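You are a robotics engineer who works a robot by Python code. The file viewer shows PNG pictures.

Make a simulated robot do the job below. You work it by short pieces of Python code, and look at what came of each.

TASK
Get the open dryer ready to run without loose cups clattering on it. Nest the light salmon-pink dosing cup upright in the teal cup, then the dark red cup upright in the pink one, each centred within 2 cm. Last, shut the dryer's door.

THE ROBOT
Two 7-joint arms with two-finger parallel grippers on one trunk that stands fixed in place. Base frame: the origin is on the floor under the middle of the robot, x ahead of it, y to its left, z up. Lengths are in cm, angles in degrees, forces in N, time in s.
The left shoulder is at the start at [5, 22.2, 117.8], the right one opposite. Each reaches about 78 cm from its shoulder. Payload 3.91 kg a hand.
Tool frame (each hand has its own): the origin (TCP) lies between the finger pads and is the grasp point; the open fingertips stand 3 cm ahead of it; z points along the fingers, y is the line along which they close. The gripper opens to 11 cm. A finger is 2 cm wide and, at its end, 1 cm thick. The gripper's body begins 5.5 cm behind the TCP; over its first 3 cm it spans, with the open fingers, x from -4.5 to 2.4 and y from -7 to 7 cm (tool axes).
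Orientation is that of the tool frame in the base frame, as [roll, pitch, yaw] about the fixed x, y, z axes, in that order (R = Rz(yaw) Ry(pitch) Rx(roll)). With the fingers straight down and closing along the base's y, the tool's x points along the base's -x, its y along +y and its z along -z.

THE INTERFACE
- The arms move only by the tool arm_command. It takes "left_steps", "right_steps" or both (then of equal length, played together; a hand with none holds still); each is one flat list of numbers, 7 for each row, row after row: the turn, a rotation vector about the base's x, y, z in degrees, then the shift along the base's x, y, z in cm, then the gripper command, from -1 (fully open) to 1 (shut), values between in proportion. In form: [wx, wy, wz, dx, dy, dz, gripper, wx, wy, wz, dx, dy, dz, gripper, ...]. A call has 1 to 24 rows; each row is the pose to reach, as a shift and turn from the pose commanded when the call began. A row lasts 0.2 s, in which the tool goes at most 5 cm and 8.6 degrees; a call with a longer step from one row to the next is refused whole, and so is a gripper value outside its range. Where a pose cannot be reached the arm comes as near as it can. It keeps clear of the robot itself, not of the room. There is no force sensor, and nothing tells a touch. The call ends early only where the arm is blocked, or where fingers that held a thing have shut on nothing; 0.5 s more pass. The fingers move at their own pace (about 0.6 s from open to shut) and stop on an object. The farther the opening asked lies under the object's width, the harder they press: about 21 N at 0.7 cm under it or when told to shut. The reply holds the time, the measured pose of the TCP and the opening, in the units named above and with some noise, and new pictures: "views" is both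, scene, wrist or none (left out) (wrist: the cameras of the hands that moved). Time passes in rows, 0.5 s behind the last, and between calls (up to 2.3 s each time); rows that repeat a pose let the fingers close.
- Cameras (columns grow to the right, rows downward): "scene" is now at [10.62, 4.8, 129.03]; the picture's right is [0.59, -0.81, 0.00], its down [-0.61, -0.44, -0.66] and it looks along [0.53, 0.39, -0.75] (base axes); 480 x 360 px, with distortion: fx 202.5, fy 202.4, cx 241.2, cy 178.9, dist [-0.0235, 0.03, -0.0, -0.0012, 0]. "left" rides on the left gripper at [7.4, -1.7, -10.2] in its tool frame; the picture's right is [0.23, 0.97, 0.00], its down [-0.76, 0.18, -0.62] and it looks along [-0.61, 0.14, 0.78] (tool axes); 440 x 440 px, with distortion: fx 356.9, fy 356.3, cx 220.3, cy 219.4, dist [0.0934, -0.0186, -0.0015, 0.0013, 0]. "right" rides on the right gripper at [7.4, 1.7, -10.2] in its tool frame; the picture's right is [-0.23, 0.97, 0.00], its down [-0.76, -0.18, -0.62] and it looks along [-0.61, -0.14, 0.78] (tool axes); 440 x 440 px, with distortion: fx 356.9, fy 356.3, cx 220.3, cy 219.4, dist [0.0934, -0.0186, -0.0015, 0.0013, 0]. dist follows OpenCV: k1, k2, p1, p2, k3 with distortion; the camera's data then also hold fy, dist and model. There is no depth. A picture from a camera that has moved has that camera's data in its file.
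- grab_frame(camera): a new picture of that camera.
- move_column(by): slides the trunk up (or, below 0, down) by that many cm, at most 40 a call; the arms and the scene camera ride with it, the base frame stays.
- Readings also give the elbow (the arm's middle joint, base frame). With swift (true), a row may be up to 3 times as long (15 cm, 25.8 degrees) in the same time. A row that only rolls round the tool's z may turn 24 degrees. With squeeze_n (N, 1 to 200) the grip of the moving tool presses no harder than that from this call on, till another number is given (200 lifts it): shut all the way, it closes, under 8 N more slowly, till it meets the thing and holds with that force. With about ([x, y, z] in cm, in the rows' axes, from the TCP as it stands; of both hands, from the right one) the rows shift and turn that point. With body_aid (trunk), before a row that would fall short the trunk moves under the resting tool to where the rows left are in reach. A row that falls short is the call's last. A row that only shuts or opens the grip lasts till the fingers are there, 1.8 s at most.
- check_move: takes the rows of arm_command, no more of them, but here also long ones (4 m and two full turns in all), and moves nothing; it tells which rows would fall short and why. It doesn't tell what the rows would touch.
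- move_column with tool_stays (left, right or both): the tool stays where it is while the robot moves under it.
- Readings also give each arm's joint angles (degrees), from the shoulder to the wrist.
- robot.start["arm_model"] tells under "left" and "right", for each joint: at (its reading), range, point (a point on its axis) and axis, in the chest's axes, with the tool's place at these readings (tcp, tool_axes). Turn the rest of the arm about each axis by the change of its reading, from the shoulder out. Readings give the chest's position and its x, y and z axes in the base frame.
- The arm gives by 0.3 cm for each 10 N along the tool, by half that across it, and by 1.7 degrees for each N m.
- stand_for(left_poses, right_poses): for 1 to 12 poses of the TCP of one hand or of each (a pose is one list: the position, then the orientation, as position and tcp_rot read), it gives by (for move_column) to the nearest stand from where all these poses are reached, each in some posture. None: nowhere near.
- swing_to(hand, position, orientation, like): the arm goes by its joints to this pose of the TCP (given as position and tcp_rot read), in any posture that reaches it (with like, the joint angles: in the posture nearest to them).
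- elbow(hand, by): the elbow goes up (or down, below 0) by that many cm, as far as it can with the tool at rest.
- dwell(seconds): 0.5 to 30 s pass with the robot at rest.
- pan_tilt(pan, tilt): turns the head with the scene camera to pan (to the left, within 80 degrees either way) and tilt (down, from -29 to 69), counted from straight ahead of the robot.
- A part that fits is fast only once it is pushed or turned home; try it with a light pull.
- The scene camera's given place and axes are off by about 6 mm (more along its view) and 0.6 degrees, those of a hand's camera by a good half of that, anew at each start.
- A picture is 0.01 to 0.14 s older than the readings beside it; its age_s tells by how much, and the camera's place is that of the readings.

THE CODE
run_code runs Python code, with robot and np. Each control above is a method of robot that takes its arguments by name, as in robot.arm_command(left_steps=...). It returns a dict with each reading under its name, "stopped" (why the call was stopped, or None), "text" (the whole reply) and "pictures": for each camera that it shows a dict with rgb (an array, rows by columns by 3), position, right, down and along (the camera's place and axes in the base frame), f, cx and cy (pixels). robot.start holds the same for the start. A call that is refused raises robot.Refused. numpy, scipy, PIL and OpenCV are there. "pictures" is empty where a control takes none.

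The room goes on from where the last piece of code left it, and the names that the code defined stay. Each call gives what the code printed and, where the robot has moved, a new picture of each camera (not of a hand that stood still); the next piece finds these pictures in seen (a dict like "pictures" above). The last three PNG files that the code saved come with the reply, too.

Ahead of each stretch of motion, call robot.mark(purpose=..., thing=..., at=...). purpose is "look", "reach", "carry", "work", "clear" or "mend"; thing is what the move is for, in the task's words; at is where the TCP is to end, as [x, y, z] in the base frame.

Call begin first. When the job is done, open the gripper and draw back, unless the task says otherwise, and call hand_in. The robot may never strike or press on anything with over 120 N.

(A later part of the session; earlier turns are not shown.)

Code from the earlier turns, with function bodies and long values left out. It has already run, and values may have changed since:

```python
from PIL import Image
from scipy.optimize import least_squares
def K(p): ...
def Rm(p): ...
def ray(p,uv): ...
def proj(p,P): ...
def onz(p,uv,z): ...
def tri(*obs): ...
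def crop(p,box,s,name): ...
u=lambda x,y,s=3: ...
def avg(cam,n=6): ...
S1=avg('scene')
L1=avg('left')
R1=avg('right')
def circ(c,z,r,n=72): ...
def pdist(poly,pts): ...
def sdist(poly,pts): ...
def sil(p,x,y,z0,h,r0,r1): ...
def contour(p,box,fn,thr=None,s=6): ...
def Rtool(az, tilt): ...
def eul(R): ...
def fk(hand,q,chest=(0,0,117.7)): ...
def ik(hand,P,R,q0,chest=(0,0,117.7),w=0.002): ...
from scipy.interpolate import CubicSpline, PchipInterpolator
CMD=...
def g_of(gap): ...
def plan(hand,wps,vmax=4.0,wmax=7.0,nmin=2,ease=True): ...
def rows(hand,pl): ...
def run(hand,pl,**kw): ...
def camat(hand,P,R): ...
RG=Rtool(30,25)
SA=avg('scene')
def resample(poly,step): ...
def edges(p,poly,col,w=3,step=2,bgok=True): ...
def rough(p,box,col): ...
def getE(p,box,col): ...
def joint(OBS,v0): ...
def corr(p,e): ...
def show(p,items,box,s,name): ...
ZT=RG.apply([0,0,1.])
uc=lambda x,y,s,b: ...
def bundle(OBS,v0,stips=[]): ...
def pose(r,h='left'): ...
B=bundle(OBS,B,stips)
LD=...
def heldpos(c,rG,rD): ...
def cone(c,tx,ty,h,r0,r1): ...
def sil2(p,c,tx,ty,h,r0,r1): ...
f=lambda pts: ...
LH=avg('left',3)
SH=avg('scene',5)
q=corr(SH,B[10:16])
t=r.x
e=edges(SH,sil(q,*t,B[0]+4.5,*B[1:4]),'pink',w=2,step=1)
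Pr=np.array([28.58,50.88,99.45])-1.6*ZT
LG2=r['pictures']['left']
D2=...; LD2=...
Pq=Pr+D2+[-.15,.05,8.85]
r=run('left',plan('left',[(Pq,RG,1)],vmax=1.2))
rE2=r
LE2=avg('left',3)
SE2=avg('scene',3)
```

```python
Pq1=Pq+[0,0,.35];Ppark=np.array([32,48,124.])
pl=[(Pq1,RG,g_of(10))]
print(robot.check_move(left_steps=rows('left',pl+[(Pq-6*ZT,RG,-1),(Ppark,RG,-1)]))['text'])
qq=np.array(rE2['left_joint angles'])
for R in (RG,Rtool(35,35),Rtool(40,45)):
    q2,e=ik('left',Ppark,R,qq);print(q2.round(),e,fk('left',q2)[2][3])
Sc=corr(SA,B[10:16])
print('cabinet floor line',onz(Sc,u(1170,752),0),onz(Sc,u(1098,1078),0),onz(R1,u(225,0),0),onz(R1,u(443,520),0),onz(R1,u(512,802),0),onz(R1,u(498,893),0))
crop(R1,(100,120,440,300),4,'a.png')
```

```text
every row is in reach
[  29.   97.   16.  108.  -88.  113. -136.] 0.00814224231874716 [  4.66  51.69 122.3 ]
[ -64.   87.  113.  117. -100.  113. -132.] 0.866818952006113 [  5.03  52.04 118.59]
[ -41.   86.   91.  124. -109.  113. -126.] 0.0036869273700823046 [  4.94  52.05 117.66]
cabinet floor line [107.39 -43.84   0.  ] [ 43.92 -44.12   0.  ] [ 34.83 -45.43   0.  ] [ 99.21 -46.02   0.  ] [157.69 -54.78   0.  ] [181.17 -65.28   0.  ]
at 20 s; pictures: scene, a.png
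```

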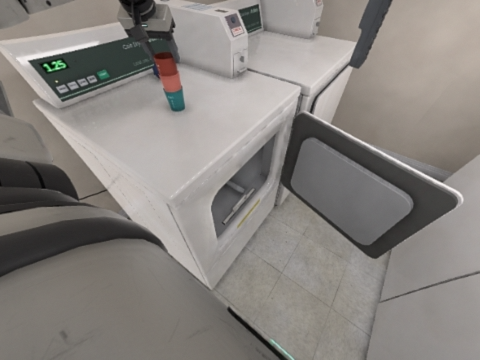

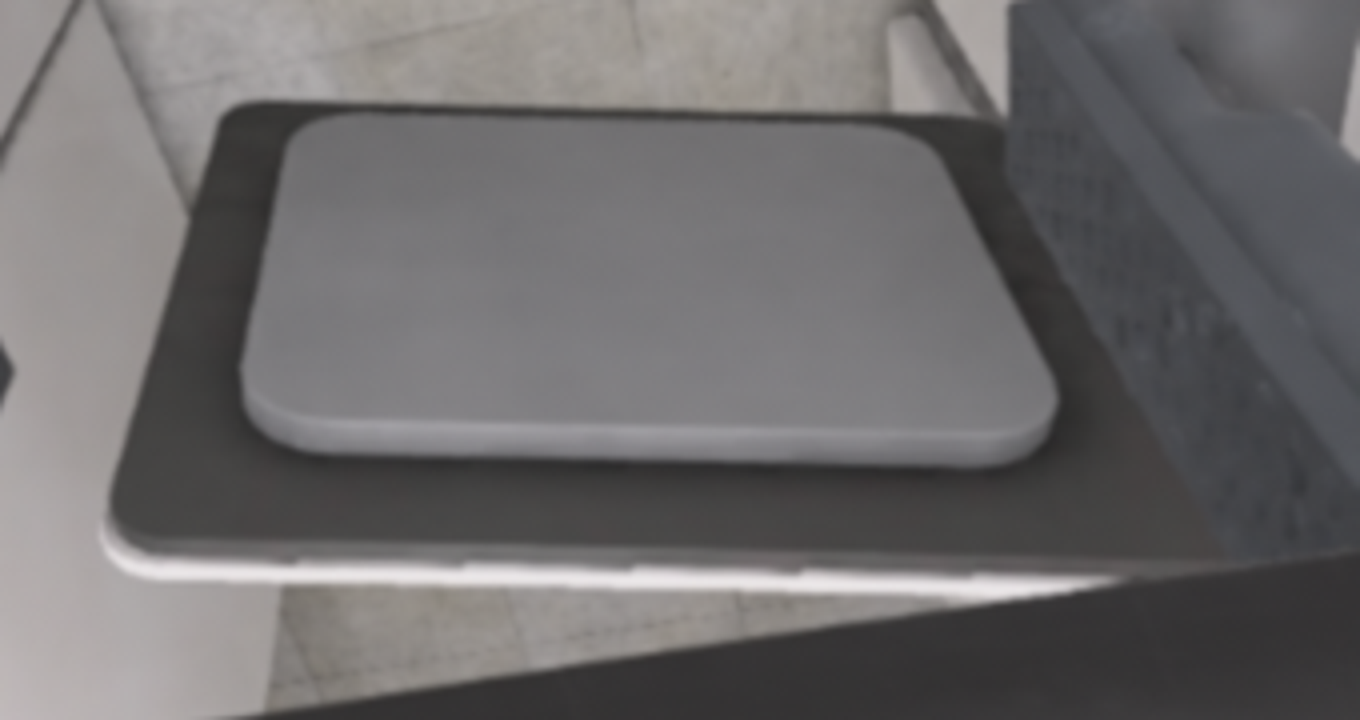

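```python
Ppark=np.array([35,49,123.]);
robot.mark(purpose='clear',thing='dark red cup',at=list(map(float,Ppark)))
pl=[(Pq1,RG,g_of(7)),(Pq1,RG,g_of(9))]
sv=CMD['left'];CMD['left']=[Pq1,RG,g_of(9)]
pl+=plan('left',[(Pq-5*ZT,RG,g_of(10)),(Ppark,RG,-1)]);CMD['left']=sv
r=run('left',pl);rP=r
SP=avg('scene',5);RP=avg('right',5)
crop(SP,(120,20,220,120),10,'b.png');crop(SP,(260,90,480,280),6,'a.png')
```

```text
stopped None | cmd [ 35.  49. 123.] [ 180.   25. -150.]
time_s: 22.3
left_position: [35.1, 49.08, 122.92]
left_tcp_rot: [-179.9, 24.9, -150.2]
left_finger_gap: 10.9
left_joint angles: [-20.3, 94.3, 63.1, 103.3, -94.2, 112.5, -138.8]
left_elbow: [7.19, 52.12, 121.3]
right_position: [34.09, 1.85, 125.05]
right_tcp_rot: [179.9, 0.1, 179.9]
right_finger_gap: 11.01
right_joint angles: [125.4, 9.4, -81.5, 84.7, -55.3, 105.3, -97.1]
right_elbow: [29.06, -24.82, 135.14]
left joints allow a turn about the tool's z of: [30.0, -310.0]
trunk travel left (down, up): [-42.0, 6.3]
chest position: [-0.14, -0.07, 117.87]
chest axes: [[1.0, 0.0, -0.0001], [0.0, 1.0, -0.0001], [0.0001, 0.0001, 1.0]]
head pan, tilt: [36.0, 49.0]
at 22 s; pictures: scene, left, b.png, a.png
```

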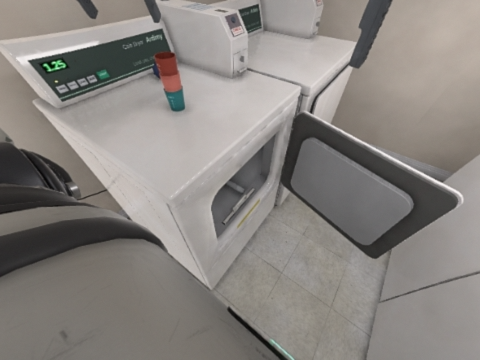

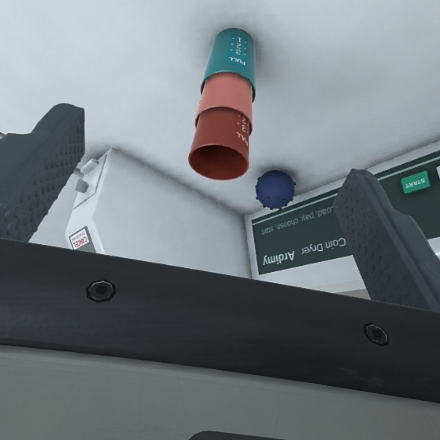

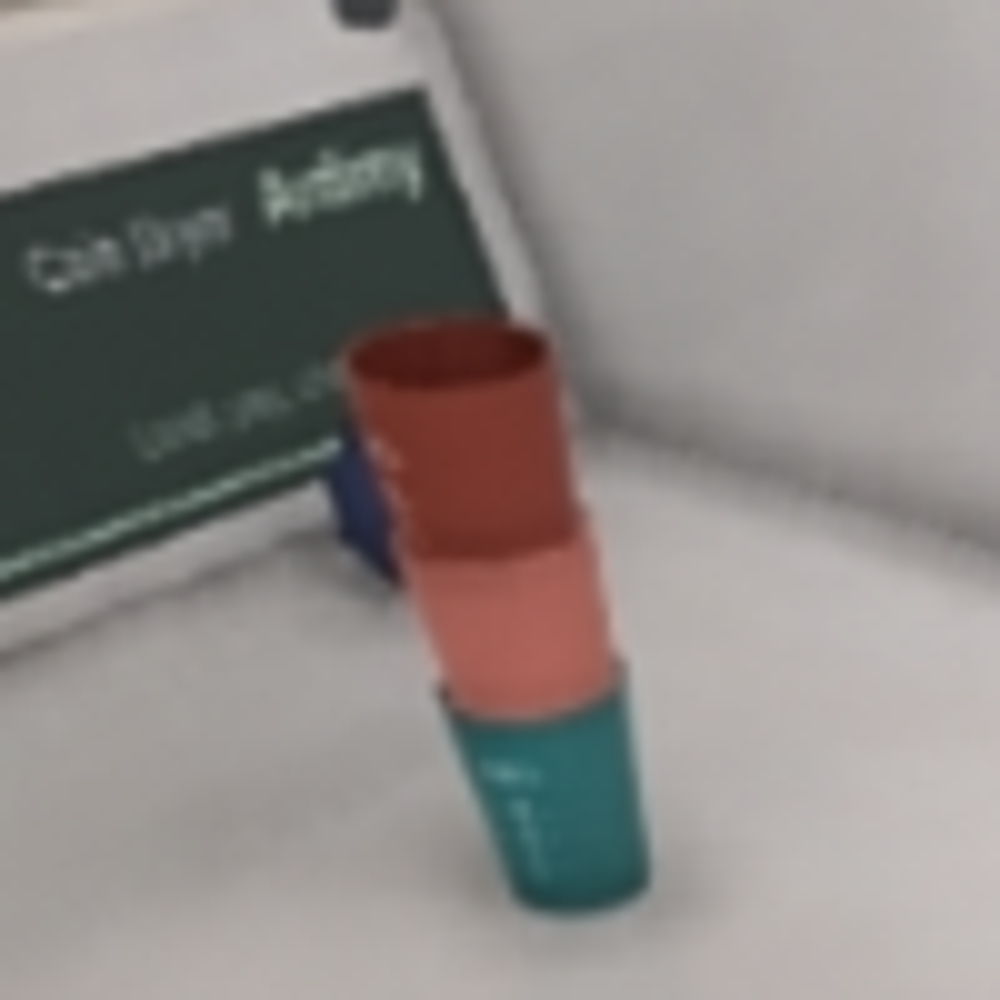

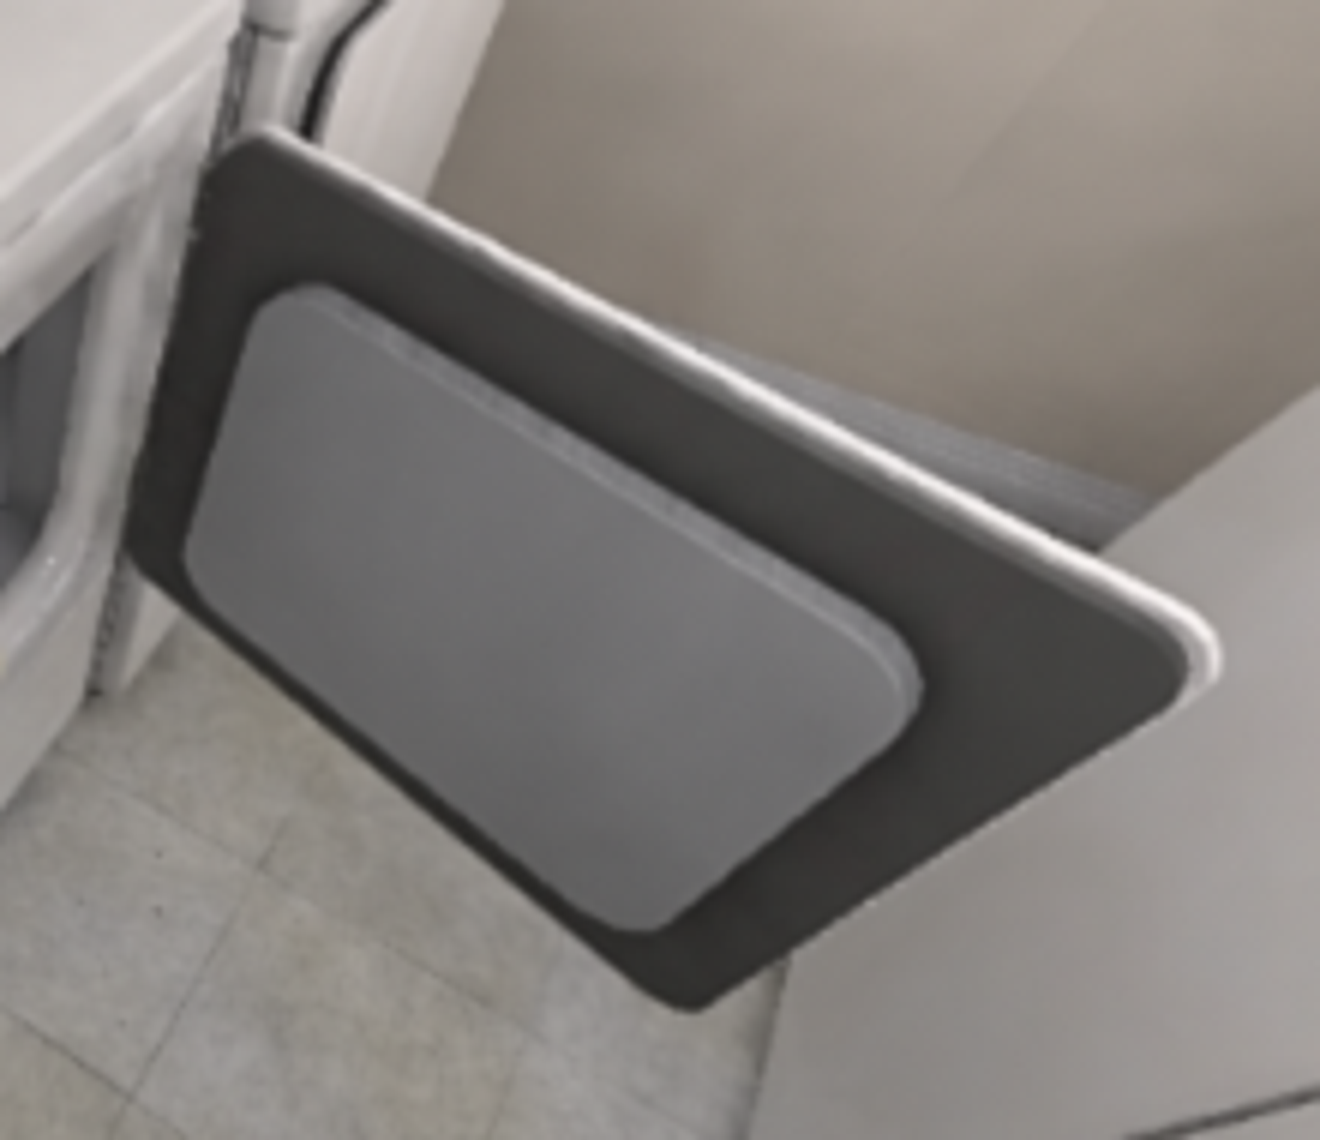

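```python
LP=avg('left',3)
def doorpoly(v,off=0):
    ax,ay,th,L,z0,z1,rc=v[:7];d=np.array([np.cos(np.radians(th)),np.sin(np.radians(th)),0]);n=np.array([-d[1],d[0],0])
    o=[]
    for (cs,cz,a0) in((L-rc,z1-rc,0),(rc,z1-rc,90),(rc,z0+rc,180),(L-rc,z0+rc,270)):
        for a in np.radians(np.linspace(a0,a0+90,8)):o.append((cs+rc*np.cos(a),cz+rc*np.sin(a)))
    o=np.array(o);o=np.vstack([np.linspace(a,b,max(1,int(np.linalg.norm(a-b)/4)),endpoint=False) for a,b in zip(o,np.roll(o,-1,0))])
    return np.array([ax,ay,0])+o[:,:1]*d+o[:,1:]*[0,0,1]+off*n
Sc=corr(SP,B[10:16]);Lc=corr(L1,B[16:22])
f6=lambda pts:np.array([uc(x,y,6,(260,90)) for x,y in pts]);f4=lambda pts:np.array([uc(x,y,4,(100,120)) for x,y in pts]);f3=lambda pts:np.array([u(x,y) for x,y in pts])
DO=[(Sc,0,f6([(1140,620),(1187,665),(1170,712),(950,853),(720,1002),(690,1012),(640,985),(400,793),(160,597),(126,545),(160,370),(200,185),(245,142)])),
 (Sc,1,f6([(290,128),(700,350),(1100,555),(1190,603),(1222,660)])),
 (R1,0,f4([(270,100),(600,108),(950,118),(218,125),(165,310),(110,495),(170,540),(600,550),(1150,563)])),
 (R1,1,f4([(160,578),(600,588),(980,598),(101,530)])),
 (Lc,0,f3([(225,513),(400,585),(550,648),(583,690),(575,795)]))]
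def fd(v):
    return np.concatenate([sdist(proj(corr(p,v[8:14]) if p is R1 else p,doorpoly(v,k*v[7])),e) for p,k,e in DO]+[v[8:14]/.35])
v0=np.r_[87,31,-104,58,43,85,3,2,np.zeros(6)]
r=least_squares(lambda d:fd(v0+d-10),10*np.ones(14),diff_step=1e-4);DV=v0+r.x-10;print(DV,r.fun.std());print(np.sqrt(np.diag(np.linalg.inv(r.jac.T@r.jac))))
print('free end',DV[:2]+DV[3]*np.array([np.cos(np.radians(DV[2])),np.sin(np.radians(DV[2]))]))
S0c=corr(S1,B[10:16])
print('top front',onz(S0c,u(510,596),92.3),onz(S0c,u(900,262),92.3),onz(Lc,u(850,290),90),onz(Lc,u(640,815),90))
show(SP,[(proj(Sc,doorpoly(DV)),(0,255,0),1),(proj(Sc,doorpoly(DV,DV[7])),(255,0,0),1)],(150,40,480,300),4,'a.png')
crop(SP,(260,30,370,220),7,'b.png')
```

```text
[  82.94   30.23 -104.97   56.56   40.19   85.85    3.35    2.6     0.3
   -0.22    0.08   -0.38   -0.26    0.13] 0.6821348911900277
[1.28 0.31 0.32 0.84 1.59 0.83 0.48 0.2  0.28 0.28 0.32 0.22 0.21 0.25]
free end [ 68.33 -24.42]
top front [22.1  32.66 92.3 ] [88.5  32.65 92.3 ] [21.75 31.78 90.  ] [52.82 30.43 90.  ]
at 22 s; pictures: a.png, b.png
```

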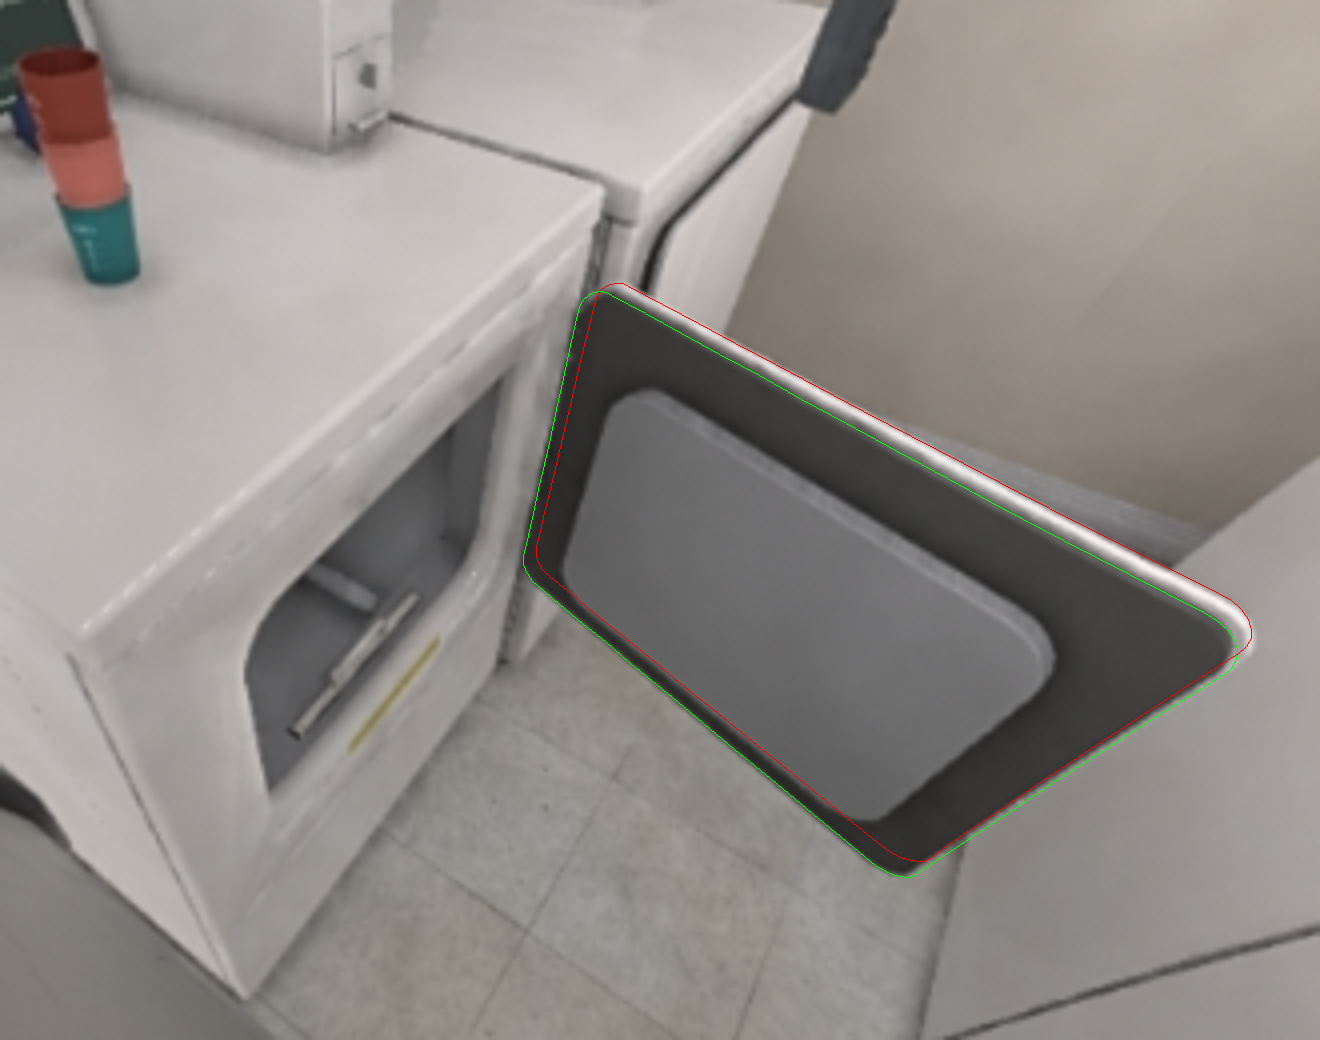

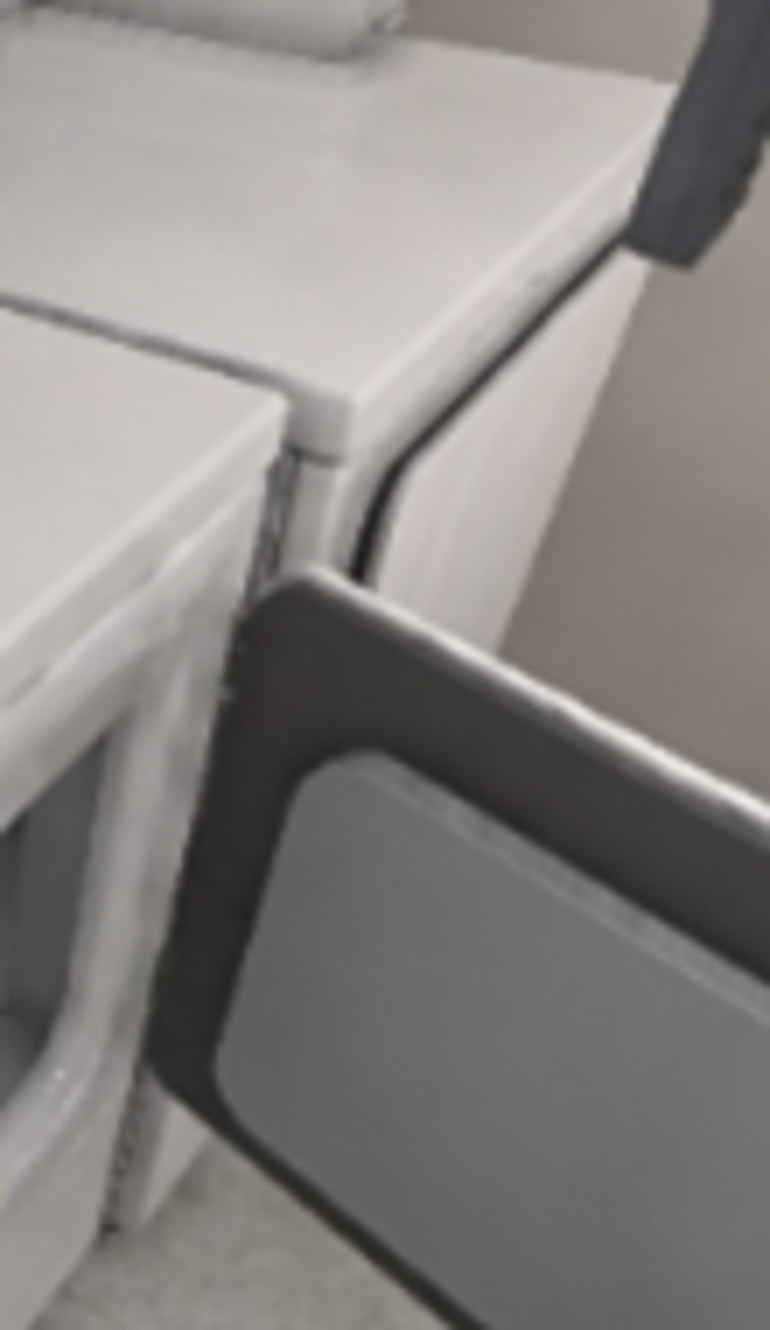

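```python
CMD['right']=[np.array([34.09,1.9,125.0]),Rtool(0,0),-1.0]
FP=np.array([(sx*(1 if z>.8 else 1.2),sy*(1 if z>.8 else 1.5),z) for sx in(-1,1) for sy in(-1,1) for z in np.arange(-5.5,3.01,.1)])
DOOR=dict(H=np.array([83.3,30.3]),top=85.6,t=2.6)
ths=np.array([105,120,140,160,180.]);
azf=PchipInterpolator(ths,[0,6,28,55,70]);tif=PchipInterpolator(ths,[45,30,22,33,45]);dpf=PchipInterpolator(ths,[1.8,3,3.6,4,4])
def doorpose(a,gap=0,r=50):
    th=np.radians(-a);d=np.array([np.cos(th),np.sin(th),0]);n=np.array([-d[1],d[0],0]);ac=np.clip(a,105,180)
    R=Rtool(float(azf(ac)),float(tif(ac)));tip=np.r_[DOOR['H'],DOOR['top']-dpf(ac)]+r*d;P=tip-R.apply([0,0,3.])
    W=P+R.apply(FP);W=W[W[:,2]<DOOR['top']];m=((W-np.r_[DOOR['H'],0])@n).min()
    return P+n*(DOOR['t']+gap-m),R
P1,Rh=doorpose(105,1.5);P0=P1-Rh.apply([0,0,10.])+[0,0,1]
seq=[(P0,Rh),(P1,Rh)]+[doorpose(a) for a in range(105,181,10)]+[doorpose(180)]
print(robot.stand_for(right_poses=[[*map(float,P),*eul(R)] for P,R in seq])['text'])
for dz in (-10,-14):
    qq=np.array(rP['right_joint angles']);ch=(0,0,117.8+dz)
    sv=CMD['right'];CMD['right']=[sv[0]+[0,0,dz],sv[1],-1];pre=[(a,b) for a,b,c in plan('right',[(P0,Rh,1)])][1::3];CMD['right']=sv
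    for P,R in pre+seq:
        qq,e=ik('right',P,R,qq,ch);k=fk('right',qq,ch)[2];print(dz,P,qq.round(),round(e,2),k[3].round(),k[5].round())
```

```text
by: None
-10 [ 37.74  -0.41 112.79] [ 123.   14.  -84.   88.  -62.  103. -101.] 0.0 [ 29. -27. 124.] [ 36.  -0. 132.]
-10 [ 46.85  -6.18 107.26] [ 117.   23.  -92.   92.  -80.   92. -111.] 0.0 [ 30. -32. 121.] [ 41.  -6. 125.]
-10 [ 55.97 -11.95 101.73] [ 111.   30.  -99.   89.  -97.   77. -119.] 0.0 [ 30. -35. 117.] [ 47. -12. 118.]
-10 [ 65.09 -17.72  96.2 ] [ 102.   32. -104.   78. -111.   58. -125.] 0.0 [ 31. -36. 113.] [ 53. -18. 111.]
-10 [ 68.73 -20.02  93.99] [  98.   31. -104.   70. -114.   49. -128.] 0.0 [ 31. -36. 111.] [ 55. -20. 107.]
-10 [ 75.81 -20.02  85.92] [  83.   10.  -97.   25. -103.   38. -155.] 0.0 [ 34. -25. 104.] [ 62. -20.  99.]
-10 [ 74.36 -19.64  85.92] [  85.   16. -100.   38. -110.   39. -144.] 0.0 [ 34. -29. 105.] [ 61. -20.  99.]
-10 [ 66.08 -17.71  85.39] [  89.   28. -103.   67. -109.   52. -134.] 0.0 [ 32. -34. 107.] [ 56. -18. 101.]
-10 [ 58.   -14.2   85.07] [  92.   33. -104.   87. -109.   59. -129.] 0.0 [ 31. -37. 108.] [ 49. -16. 102.]
-10 [50.44 -9.06 84.89] [  93.   33. -104.  101. -108.   62. -128.] 0.0 [ 31. -37. 109.] [ 44. -12. 102.]
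-10 [43.73 -2.42 84.63] [  93.   28. -104.  111. -112.   62. -125.] 0.0 [ 32. -34. 109.] [ 38.  -7. 102.]
-10 [38.68  4.47 84.25] [  90.   20. -104.  116. -121.   59. -123.] 0.0 [ 34. -31. 107.] [ 33.  -3. 101.]
-10 [35.12 12.09 84.03] [  86.   10. -103.  113. -129.   55. -123.] 0.0 [ 35. -25. 106.] [29.  2. 99.]
-10 [33.04 20.38 83.83] [  83.   -3. -103.  102. -134.   50. -125.] 0.0 [ 34. -19. 104.] [28.  9. 98.]
-10 [32.57 24.7  83.72] [  81.   -9. -103.   95. -135.   46. -127.] 0.0 [ 34. -16. 103.] [28. 12. 97.]
-14 [ 38.09  -0.63 109.04] [ 123.   14.  -84.   87.  -63.  103. -102.] 0.0 [ 29. -28. 120.] [ 36.  -1. 128.]
-14 [ 48.08  -6.95 104.13] [ 118.   24.  -92.   90.  -81.   92. -114.] 0.0 [ 30. -32. 117.] [ 42.  -7. 122.]
-14 [ 58.07 -13.28  99.23] [ 111.   30.  -99.   86.  -98.   76. -123.] 0.0 [ 30. -36. 113.] [ 48. -13. 115.]
-14 [ 67.4  -19.18  94.65] [ 103.   31. -103.   72. -110.   56. -130.] 0.0 [ 31. -36. 109.] [ 54. -19. 108.]
-14 [ 68.73 -20.02  93.99] [ 101.   31. -103.   69. -111.   53. -131.] 0.0 [ 31. -36. 109.] [ 55. -20. 107.]
-14 [ 75.81 -20.02  85.92] [  88.   13.  -98.   30. -103.   42. -153.] 0.0 [ 34. -27. 102.] [ 62. -20.  99.]
-14 [ 74.36 -19.64  85.92] [  89.   18. -100.   42. -108.   43. -144.] 0.0 [ 34. -29. 103.] [ 61. -20.  99.]
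-14 [ 66.08 -17.71  85.39] [  94.   28. -102.   68. -106.   55. -136.] 0.0 [ 32. -35. 105.] [ 56. -18. 101.]
-14 [ 58.   -14.2   85.07] [  97.   34. -103.   88. -105.   62. -130.] 0.0 [ 31. -37. 106.] [ 49. -16. 102.]
-14 [50.44 -9.06 84.89] [  98.   34. -103.  102. -103.   65. -130.] 0.0 [ 31. -37. 107.] [ 44. -12. 102.]
-14 [43.73 -2.42 84.63] [  98.   28. -102.  112. -105.   65. -126.] 0.0 [ 32. -35. 107.] [ 38.  -7. 102.]
-14 [38.68  4.47 84.25] [  96.   21. -102.  117. -114.   60. -125.] 0.0 [ 33. -31. 106.] [ 33.  -3. 101.]
-14 [35.12 12.09 84.03] [  92.   10. -101.  114. -122.   56. -124.] 0.0 [ 35. -25. 105.] [29.  2. 99.]
-14 [33.04 20.38 83.83] [  89.   -2. -100.  104. -127.   51. -125.] 0.0 [ 35. -19. 103.] [28.  9. 98.]
-14 [32.57 24.7  83.72] [  87.   -9. -100.   97. -129.   47. -127.] 0.0 [ 34. -16. 102.] [28. 12. 97.]
at 22 s; pictures: scene
```

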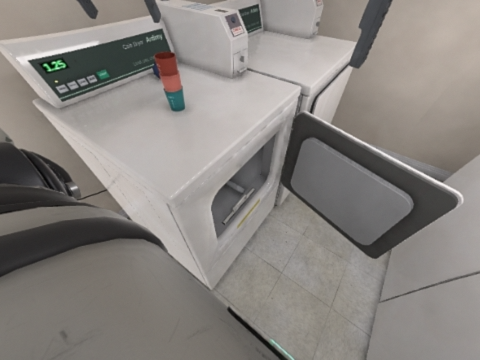

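```python
for P,R in seq: print(P,robot.stand_for(right_poses=[[*map(float,P),*eul(R)]])['text'])
def ony(p,uv,y):
    o,d=ray(p,uv); return o+d*(y-o[1])/d[1]
print(ony(Sc,u(1438,465),-45),ony(Sc,u(1330,545),-45),ony(R1,u(512,802),-45),ony(R1,u(498,893),-45),ony(Sc,u(1438,818),-45),ony(Sc,u(1142,906),-45))
robot.mark(purpose='look',thing="dryer's door",at=[34.1,1.9,125.0])
r=robot.pan_tilt(pan=0,tilt=42);SQ=avg('scene',4);crop(SQ,(0,0,480,360),3,'a.png')
```

```text
[ 68.73 -20.02  93.99] by: -10.0
[ 75.81 -20.02  85.92] by: None
[ 74.36 -19.64  85.92] by: None
[ 66.08 -17.71  85.39] by: -10.0
[ 58.   -14.2   85.07] by: -10.0
[50.44 -9.06 84.89] by: 0.0
[43.73 -2.42 84.63] by: 0.0
[38.68  4.47 84.25] by: 0.0
[35.12 12.09 84.03] by: 0.0
[33.04 20.38 83.83] by: 0.0
[32.57 24.7  83.72] by: 0.0
[137.89 -45.    61.06] [138.96 -45.    39.93] [135.73 -45.    22.65] [135.67 -45.    39.8 ] [ 72.31 -45.    58.76] [ 72.91 -45.     0.32]
at 24 s; pictures: scene, a.png
```

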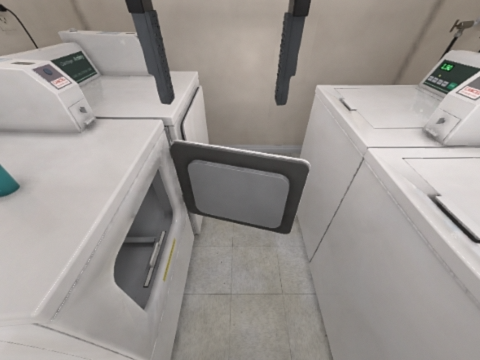

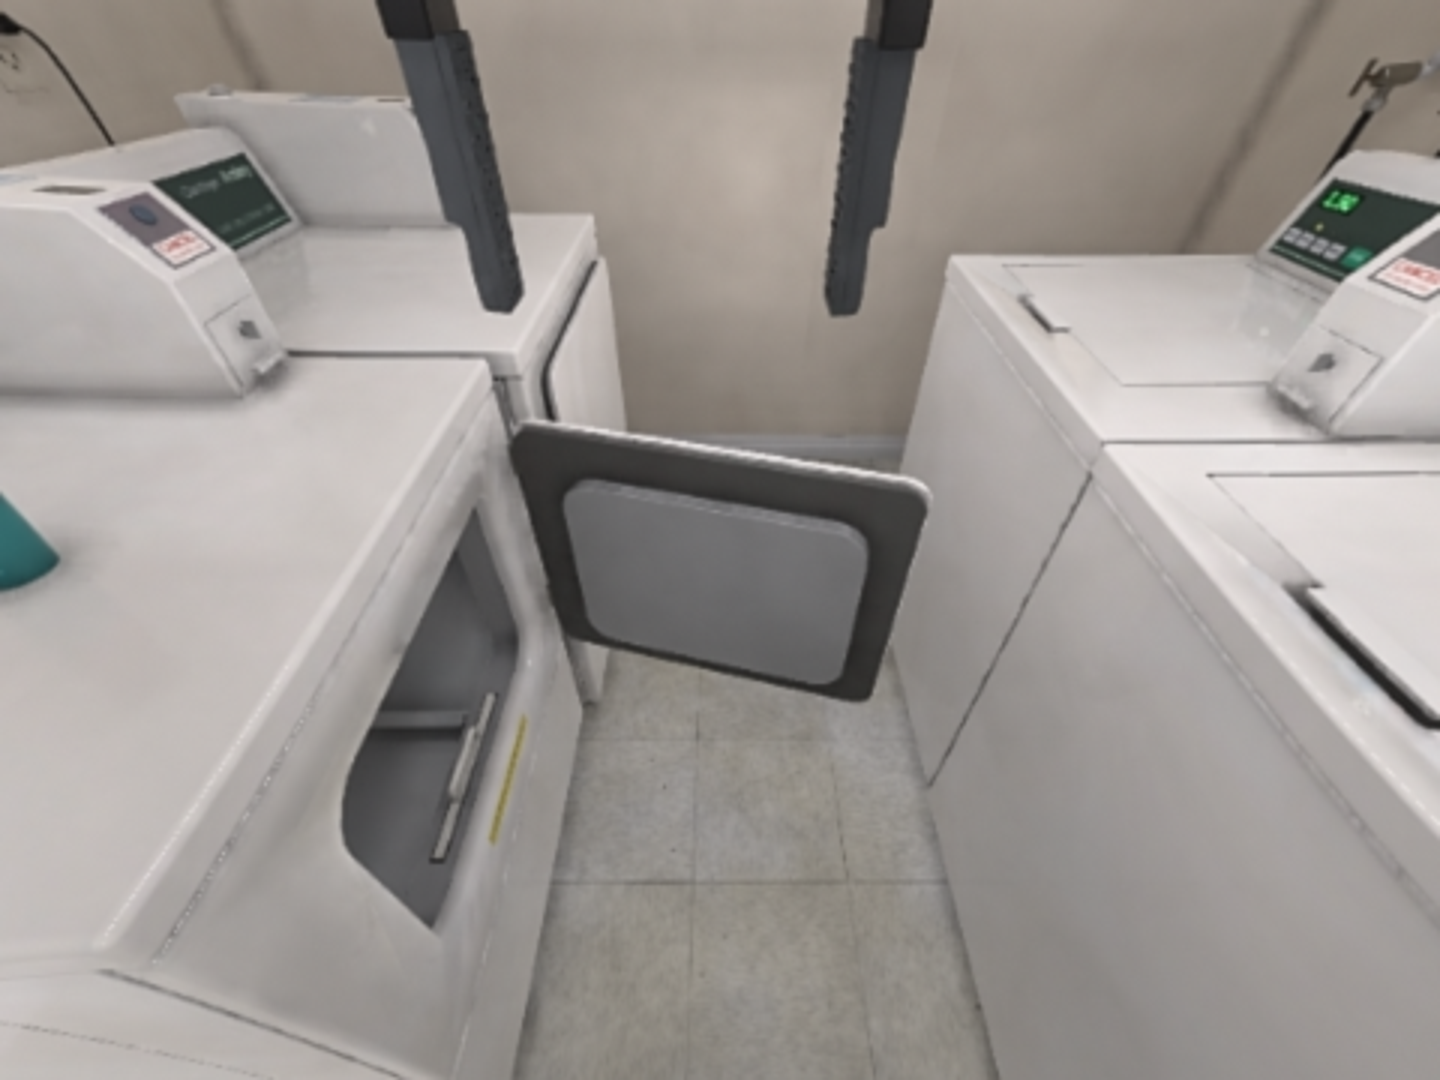

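```python
for dz in (12,16,20):
    pl=[(P+[0,0,dz],R,1) for P,R in seq]
    print(dz,robot.check_move(right_steps=rows('right',pl))['text'])
SQc=corr(SQ,B[10:16])
print('washer top',ony(SQc,u(1105,443),-45),ony(SQc,u(950,257),-45))
show(SQ,[(proj(SQc,doorpoly(DV)),(0,255,0),1),(proj(SQc,doorpoly(DV,DV[7])),(255,0,0),1)],(140,110,340,250),6,'a.png')
```

```text
12 every row is in reach
16 every row is in reach
20 every row is in reach
washer top [ 72.68 -45.    90.39] [139.02 -45.    90.4 ]
at 24 s; pictures: scene, a.png
```

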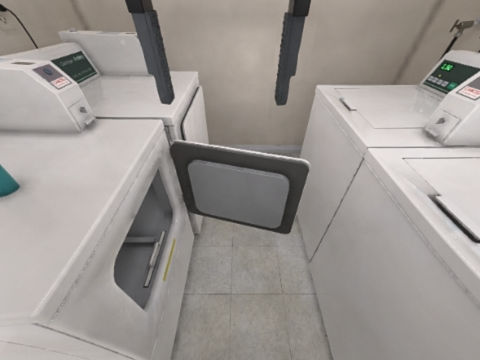

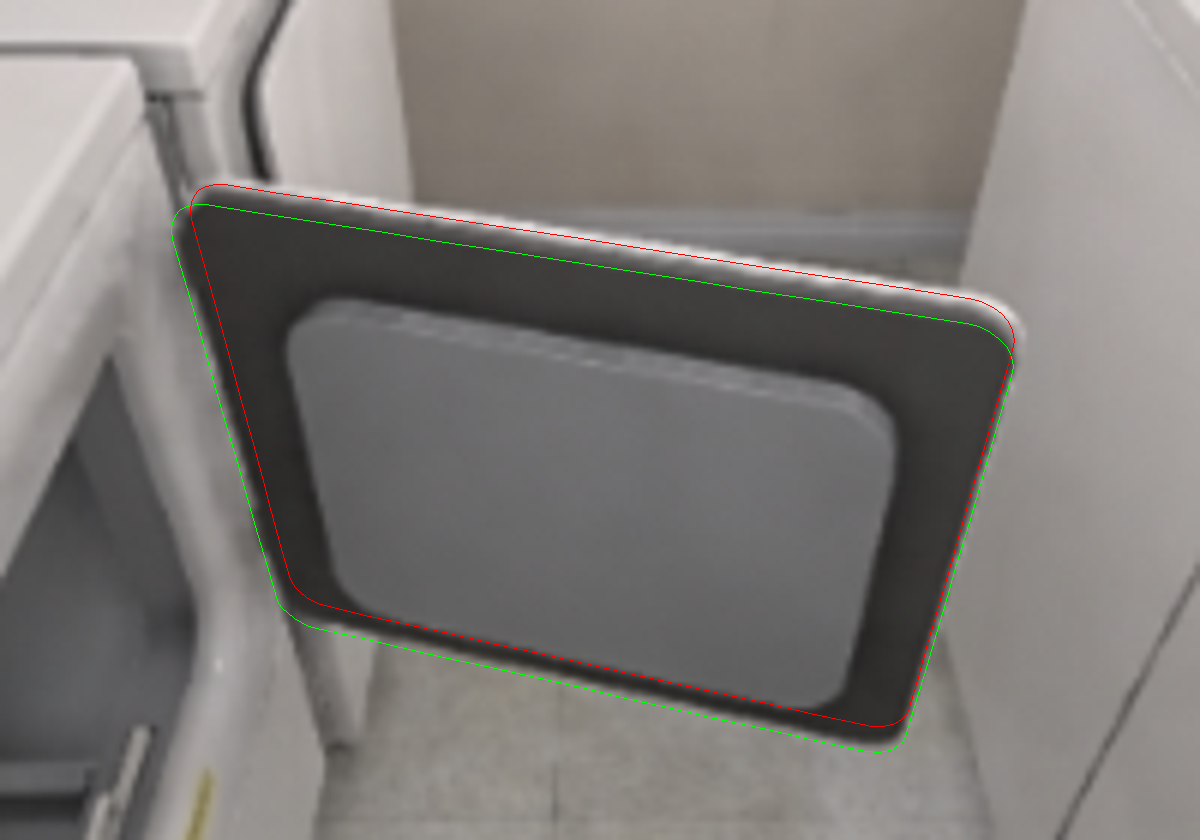

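```python
robot.mark(purpose='reach',thing="dryer's door",at=list(map(float,P1)))
r=robot.move_column(by=-14);print(r['stopped'],r['text'])
dz=r['chest position'][2]-rP['chest position'][2]
CMD['left'][0]=CMD['left'][0]+[0,0,dz];CMD['right']=[np.array(r['right_position']),Rtool(0,0),-1.0]
SR=avg('scene',4);RR=avg('right',4)
if not r['stopped']:
    r=run('right',plan('right',[((64,-18,95),Rh,1)]));rS=r
    SS=avg('scene',4);RS=avg('right',4)
    q=corr(RS,DV[8:14]);show(RS,[(proj(q,doorpoly(DV)[doorpoly(DV)[:,2]>75]),(0,255,0),0),(proj(q,doorpoly(DV,DV[7])[doorpoly(DV)[:,2]>75]),(255,0,0),0)],(0,0,440,300),3,'a.png')
    q=corr(SR,B[10:16]);show(SR,[(proj(q,doorpoly(DV)),(0,255,0),0),(proj(q,doorpoly(DV,DV[7])),(255,0,0),0)],(130,90,340,240),6,'b.png')
    q=corr(RR,DV[8:14]);show(RR,[(proj(q,doorpoly(DV)),(0,255,0),0),(proj(q,doorpoly(DV,DV[7])),(255,0,0),0)],(0,0,440,340),3,'c.png')
```

```text
None time_s: 26.0
left_position: [35.09, 49.23, 109.07]
left_tcp_rot: [-179.8, 24.8, -150.3]
left_finger_gap: 10.9
left_joint angles: [-20.2, 94.5, 63.0, 103.0, -94.1, 112.6, -138.9]
left_elbow: [7.29, 51.7, 107.65]
right_position: [34.15, 2.0, 110.97]
right_tcp_rot: [179.9, 0.1, 179.9]
right_finger_gap: 11.01
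right_joint angles: [125.3, 9.4, -81.3, 84.7, -55.4, 105.4, -97.1]
right_elbow: [29.02, -25.17, 121.42]
trunk travel left (down, up): [-28.0, 20.3]
chest position: [0.04, 0.07, 103.81]
chest axes: [[1.0, 0.0, 0.0], [0.0, 1.0, 0.0], [0.0, 0.0, 1.0]]
head pan, tilt: [-0.1, 42.0]
stopped None | cmd [ 64. -18.  95.] [180.  45. 180.]
time_s: 28.7
left_position: [34.95, 49.16, 109.05]
left_tcp_rot: [-179.9, 24.8, -150.3]
left_finger_gap: 10.9
left_joint angles: [-20.3, 94.4, 63.0, 103.1, -94.1, 112.5, -138.9]
left_elbow: [7.29, 51.7, 107.65]
right_position: [63.97, -18.1, 94.83]
right_tcp_rot: [179.8, 45.2, 179.9]
right_finger_gap: 0.02
right_joint angles: [105.7, 35.5, -105.2, 84.9, -114.8, 57.4, -119.8]
right_elbow: [29.42, -37.78, 110.17]
right joints allow a turn about the tool's z of: [330.0, -50.0]
trunk travel left (down, up): [-28.0, 20.3]
chest position: [0.04, 0.07, 103.8]
chest axes: [[1.0, 0.0, 0.0], [0.0, 1.0, -0.0001], [0.0, 0.0001, 1.0]]
head pan, tilt: [-0.1, 42.0]
at 29 s; pictures: scene, right, left, a.png, b.png, c.png
```

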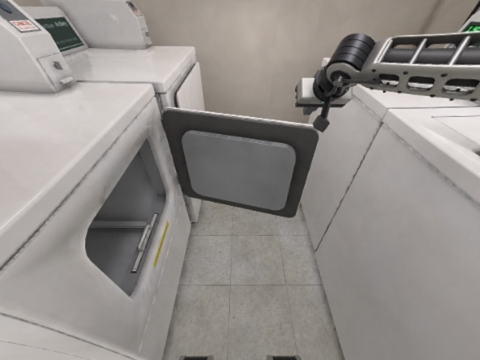

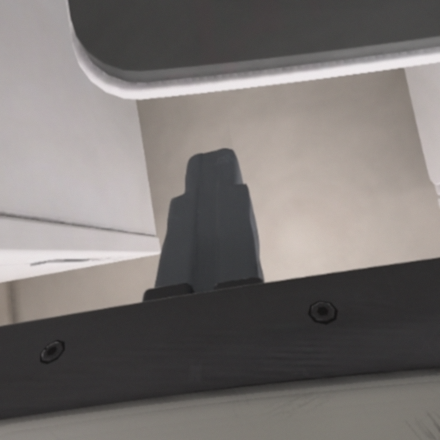

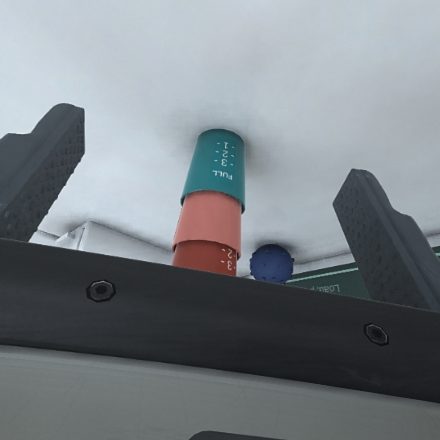

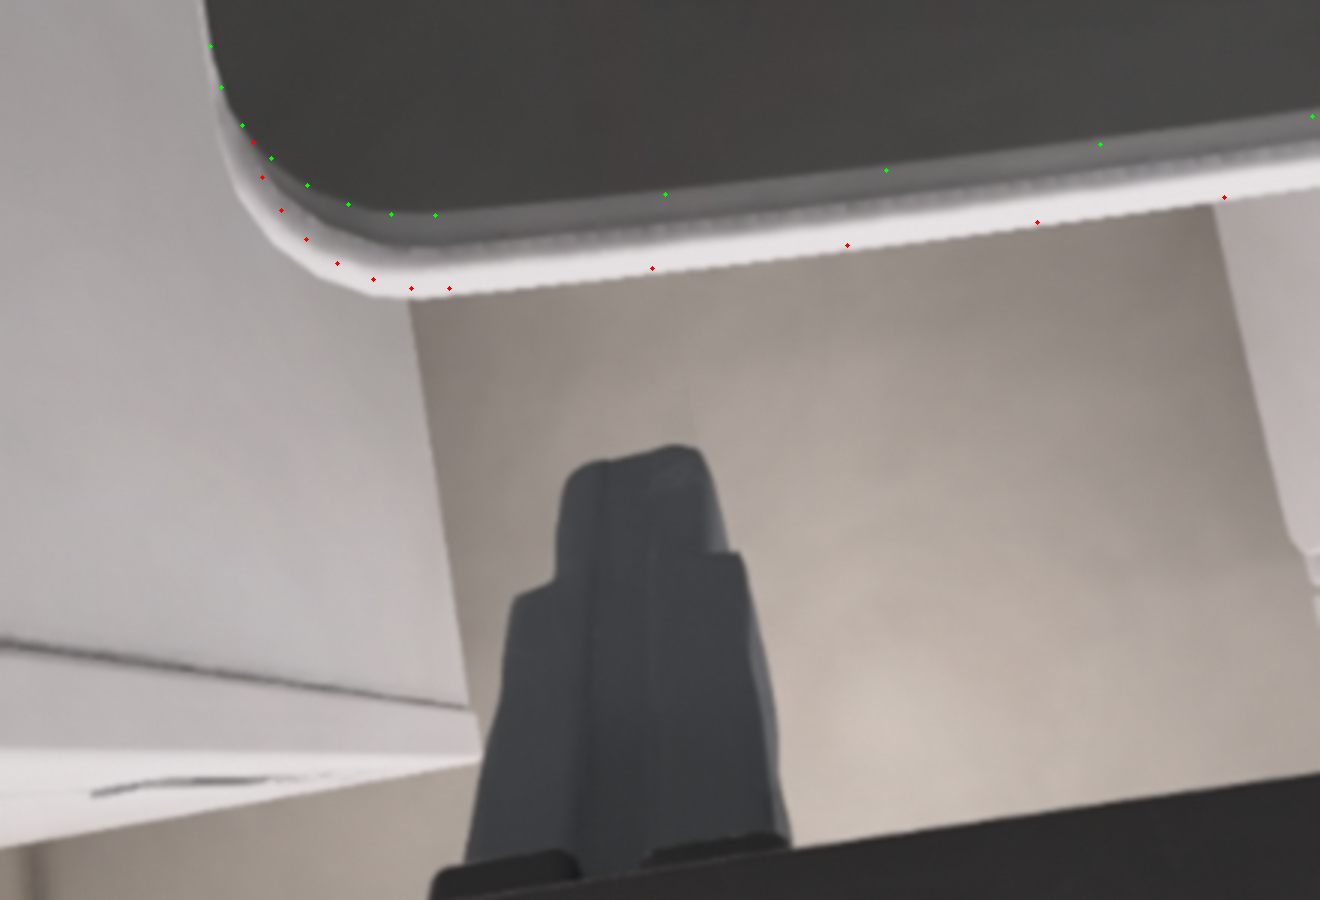

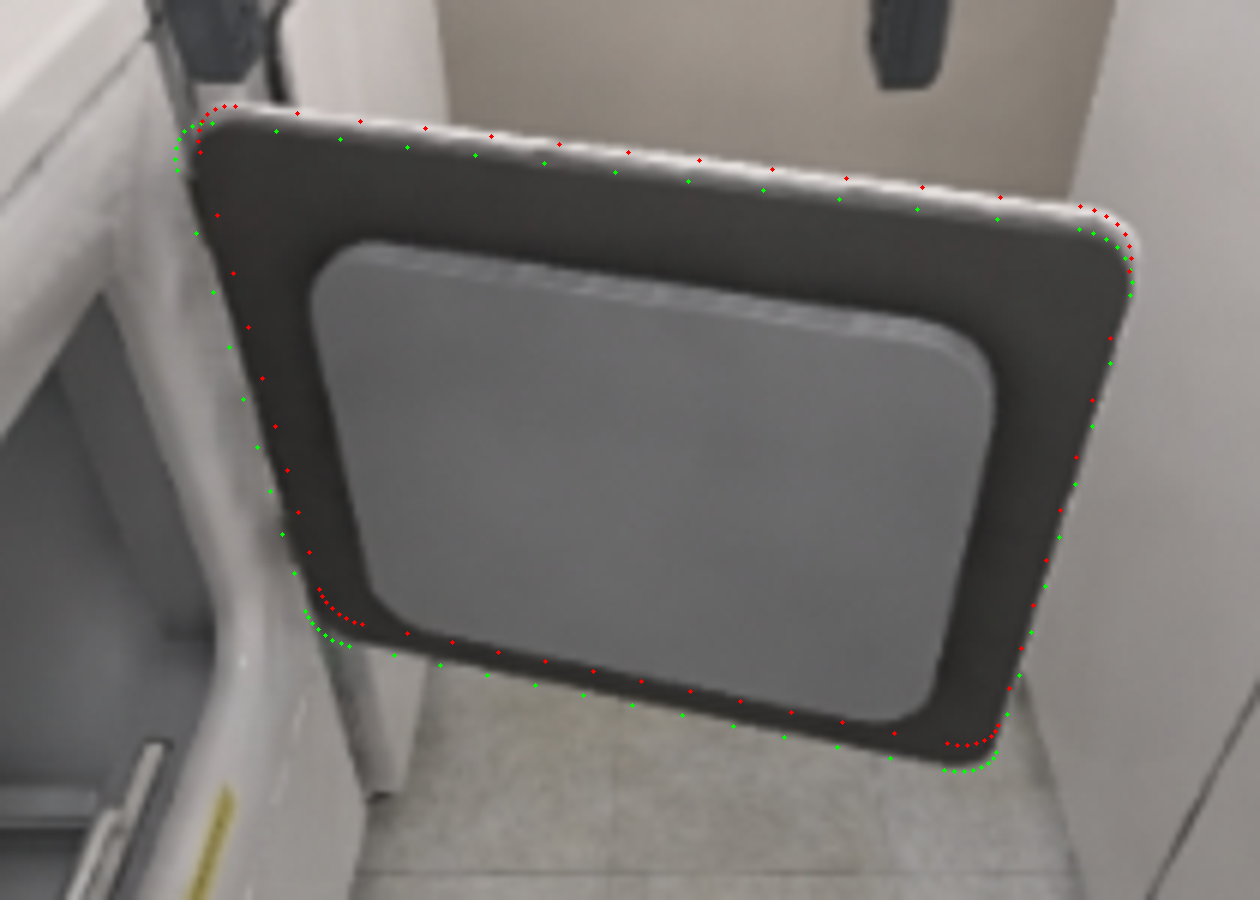

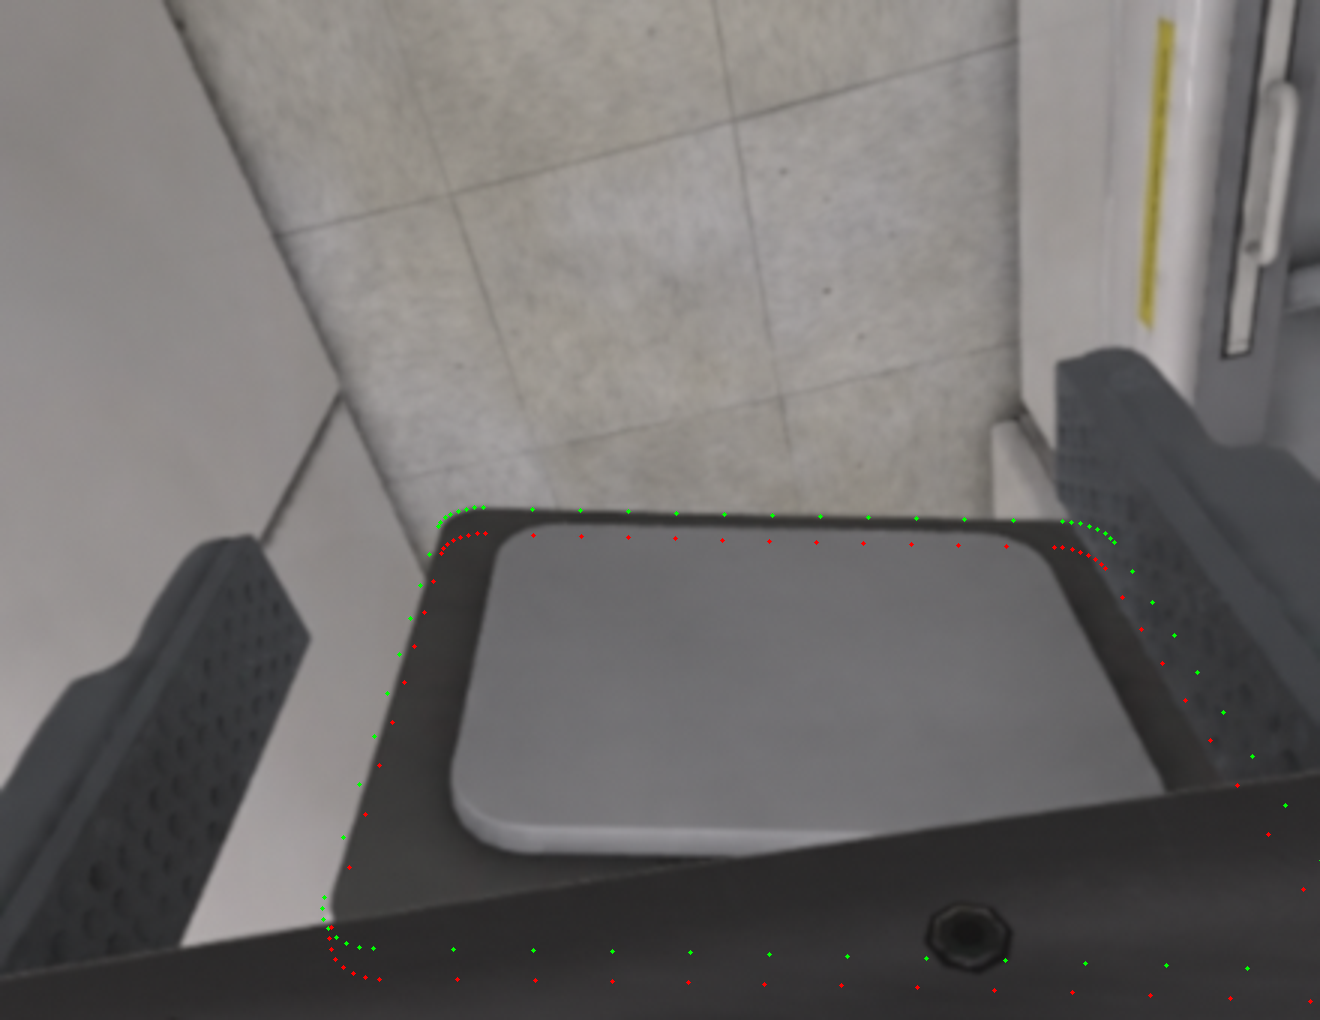

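```python
DO+=[(RS,0,f3([(207,10),(230,95),(310,190),(420,212),(700,185),(1000,149),(1300,110)])),(RS,1,f3([(450,297),(800,260),(1300,190)])),
     (RR,0,f3([(490,508),(800,515),(1040,521),(420,610),(370,775),(335,890)]))]
def fd(v):
    return np.concatenate([sdist(proj(corr(p,v[8:14]) if any(p is x for x in(R1,RS,RR)) else p,doorpoly(v,k*v[7]) if p is not RS else (lambda D:D[(D[:,1]<5)&(D[:,2]>72)])(np.roll(doorpoly(v,k*v[7]),6,0))),e) for p,k,e in DO]+[v[8:14]/.35])
r=least_squares(lambda d:fd(DV+d-10),10*np.ones(14),diff_step=1e-4);DV2=DV+r.x-10;print(DV2,r.fun.std())
assert abs(DV2[5]-85.7)<1 and abs(DV2[0]-83)<1.5
DOOR=dict(H=DV2[:2].copy(),top=DV2[5],t=DV2[7]);A0=-DV2[2]
P1,Rh=doorpose(A0,1.4);print(P1)
pl=plan('right',[(P1-Rh.apply([0,0,5.])+[0,0,.6],Rh,1),(P1,Rh,1)],vmax=3)
c=robot.check_move(right_steps=rows('right',pl))['text'];print(c)
if c.startswith('every row'):
    robot.mark(purpose='reach',thing="dryer's door",at=list(map(float,P1)))
    r=run('right',pl);ST=avg('scene',3);crop(ST,(240,60,380,170),9,'a.png')
```

```text
[  82.36   30.12 -105.21   56.12   41.09   86.16    2.97    2.87    0.18
   -0.29    0.23   -0.46   -0.15   -0.19] 0.8315223704787053
[ 74.85 -20.23  86.47]
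every row is in reach
stopped None | cmd [ 74.85 -20.23  86.47] [ 180.     44.74 -179.98]
time_s: 30.4
left_position: [34.94, 49.16, 109.06]
left_tcp_rot: [-179.9, 24.8, -150.3]
left_finger_gap: 10.9
left_joint angles: [-20.2, 94.4, 63.0, 103.1, -94.1, 112.5, -138.9]
left_elbow: [7.29, 51.7, 107.65]
right_position: [74.62, -20.18, 86.44]
right_tcp_rot: [179.7, 44.8, 179.9]
right_finger_gap: 0.02
right_joint angles: [90.0, 17.0, -101.8, 39.4, -103.5, 42.1, -146.9]
right_elbow: [34.02, -29.04, 103.39]
right joints allow a turn about the tool's z of: [330.0, -20.0]
trunk travel left (down, up): [-28.0, 20.3]
chest position: [0.04, 0.07, 103.8]
chest axes: [[1.0, 0.0, 0.0], [0.0, 1.0, -0.0001], [0.0, 0.0001, 1.0]]
head pan, tilt: [-0.1, 42.0]
at 30 s; pictures: scene, right, a.png
```

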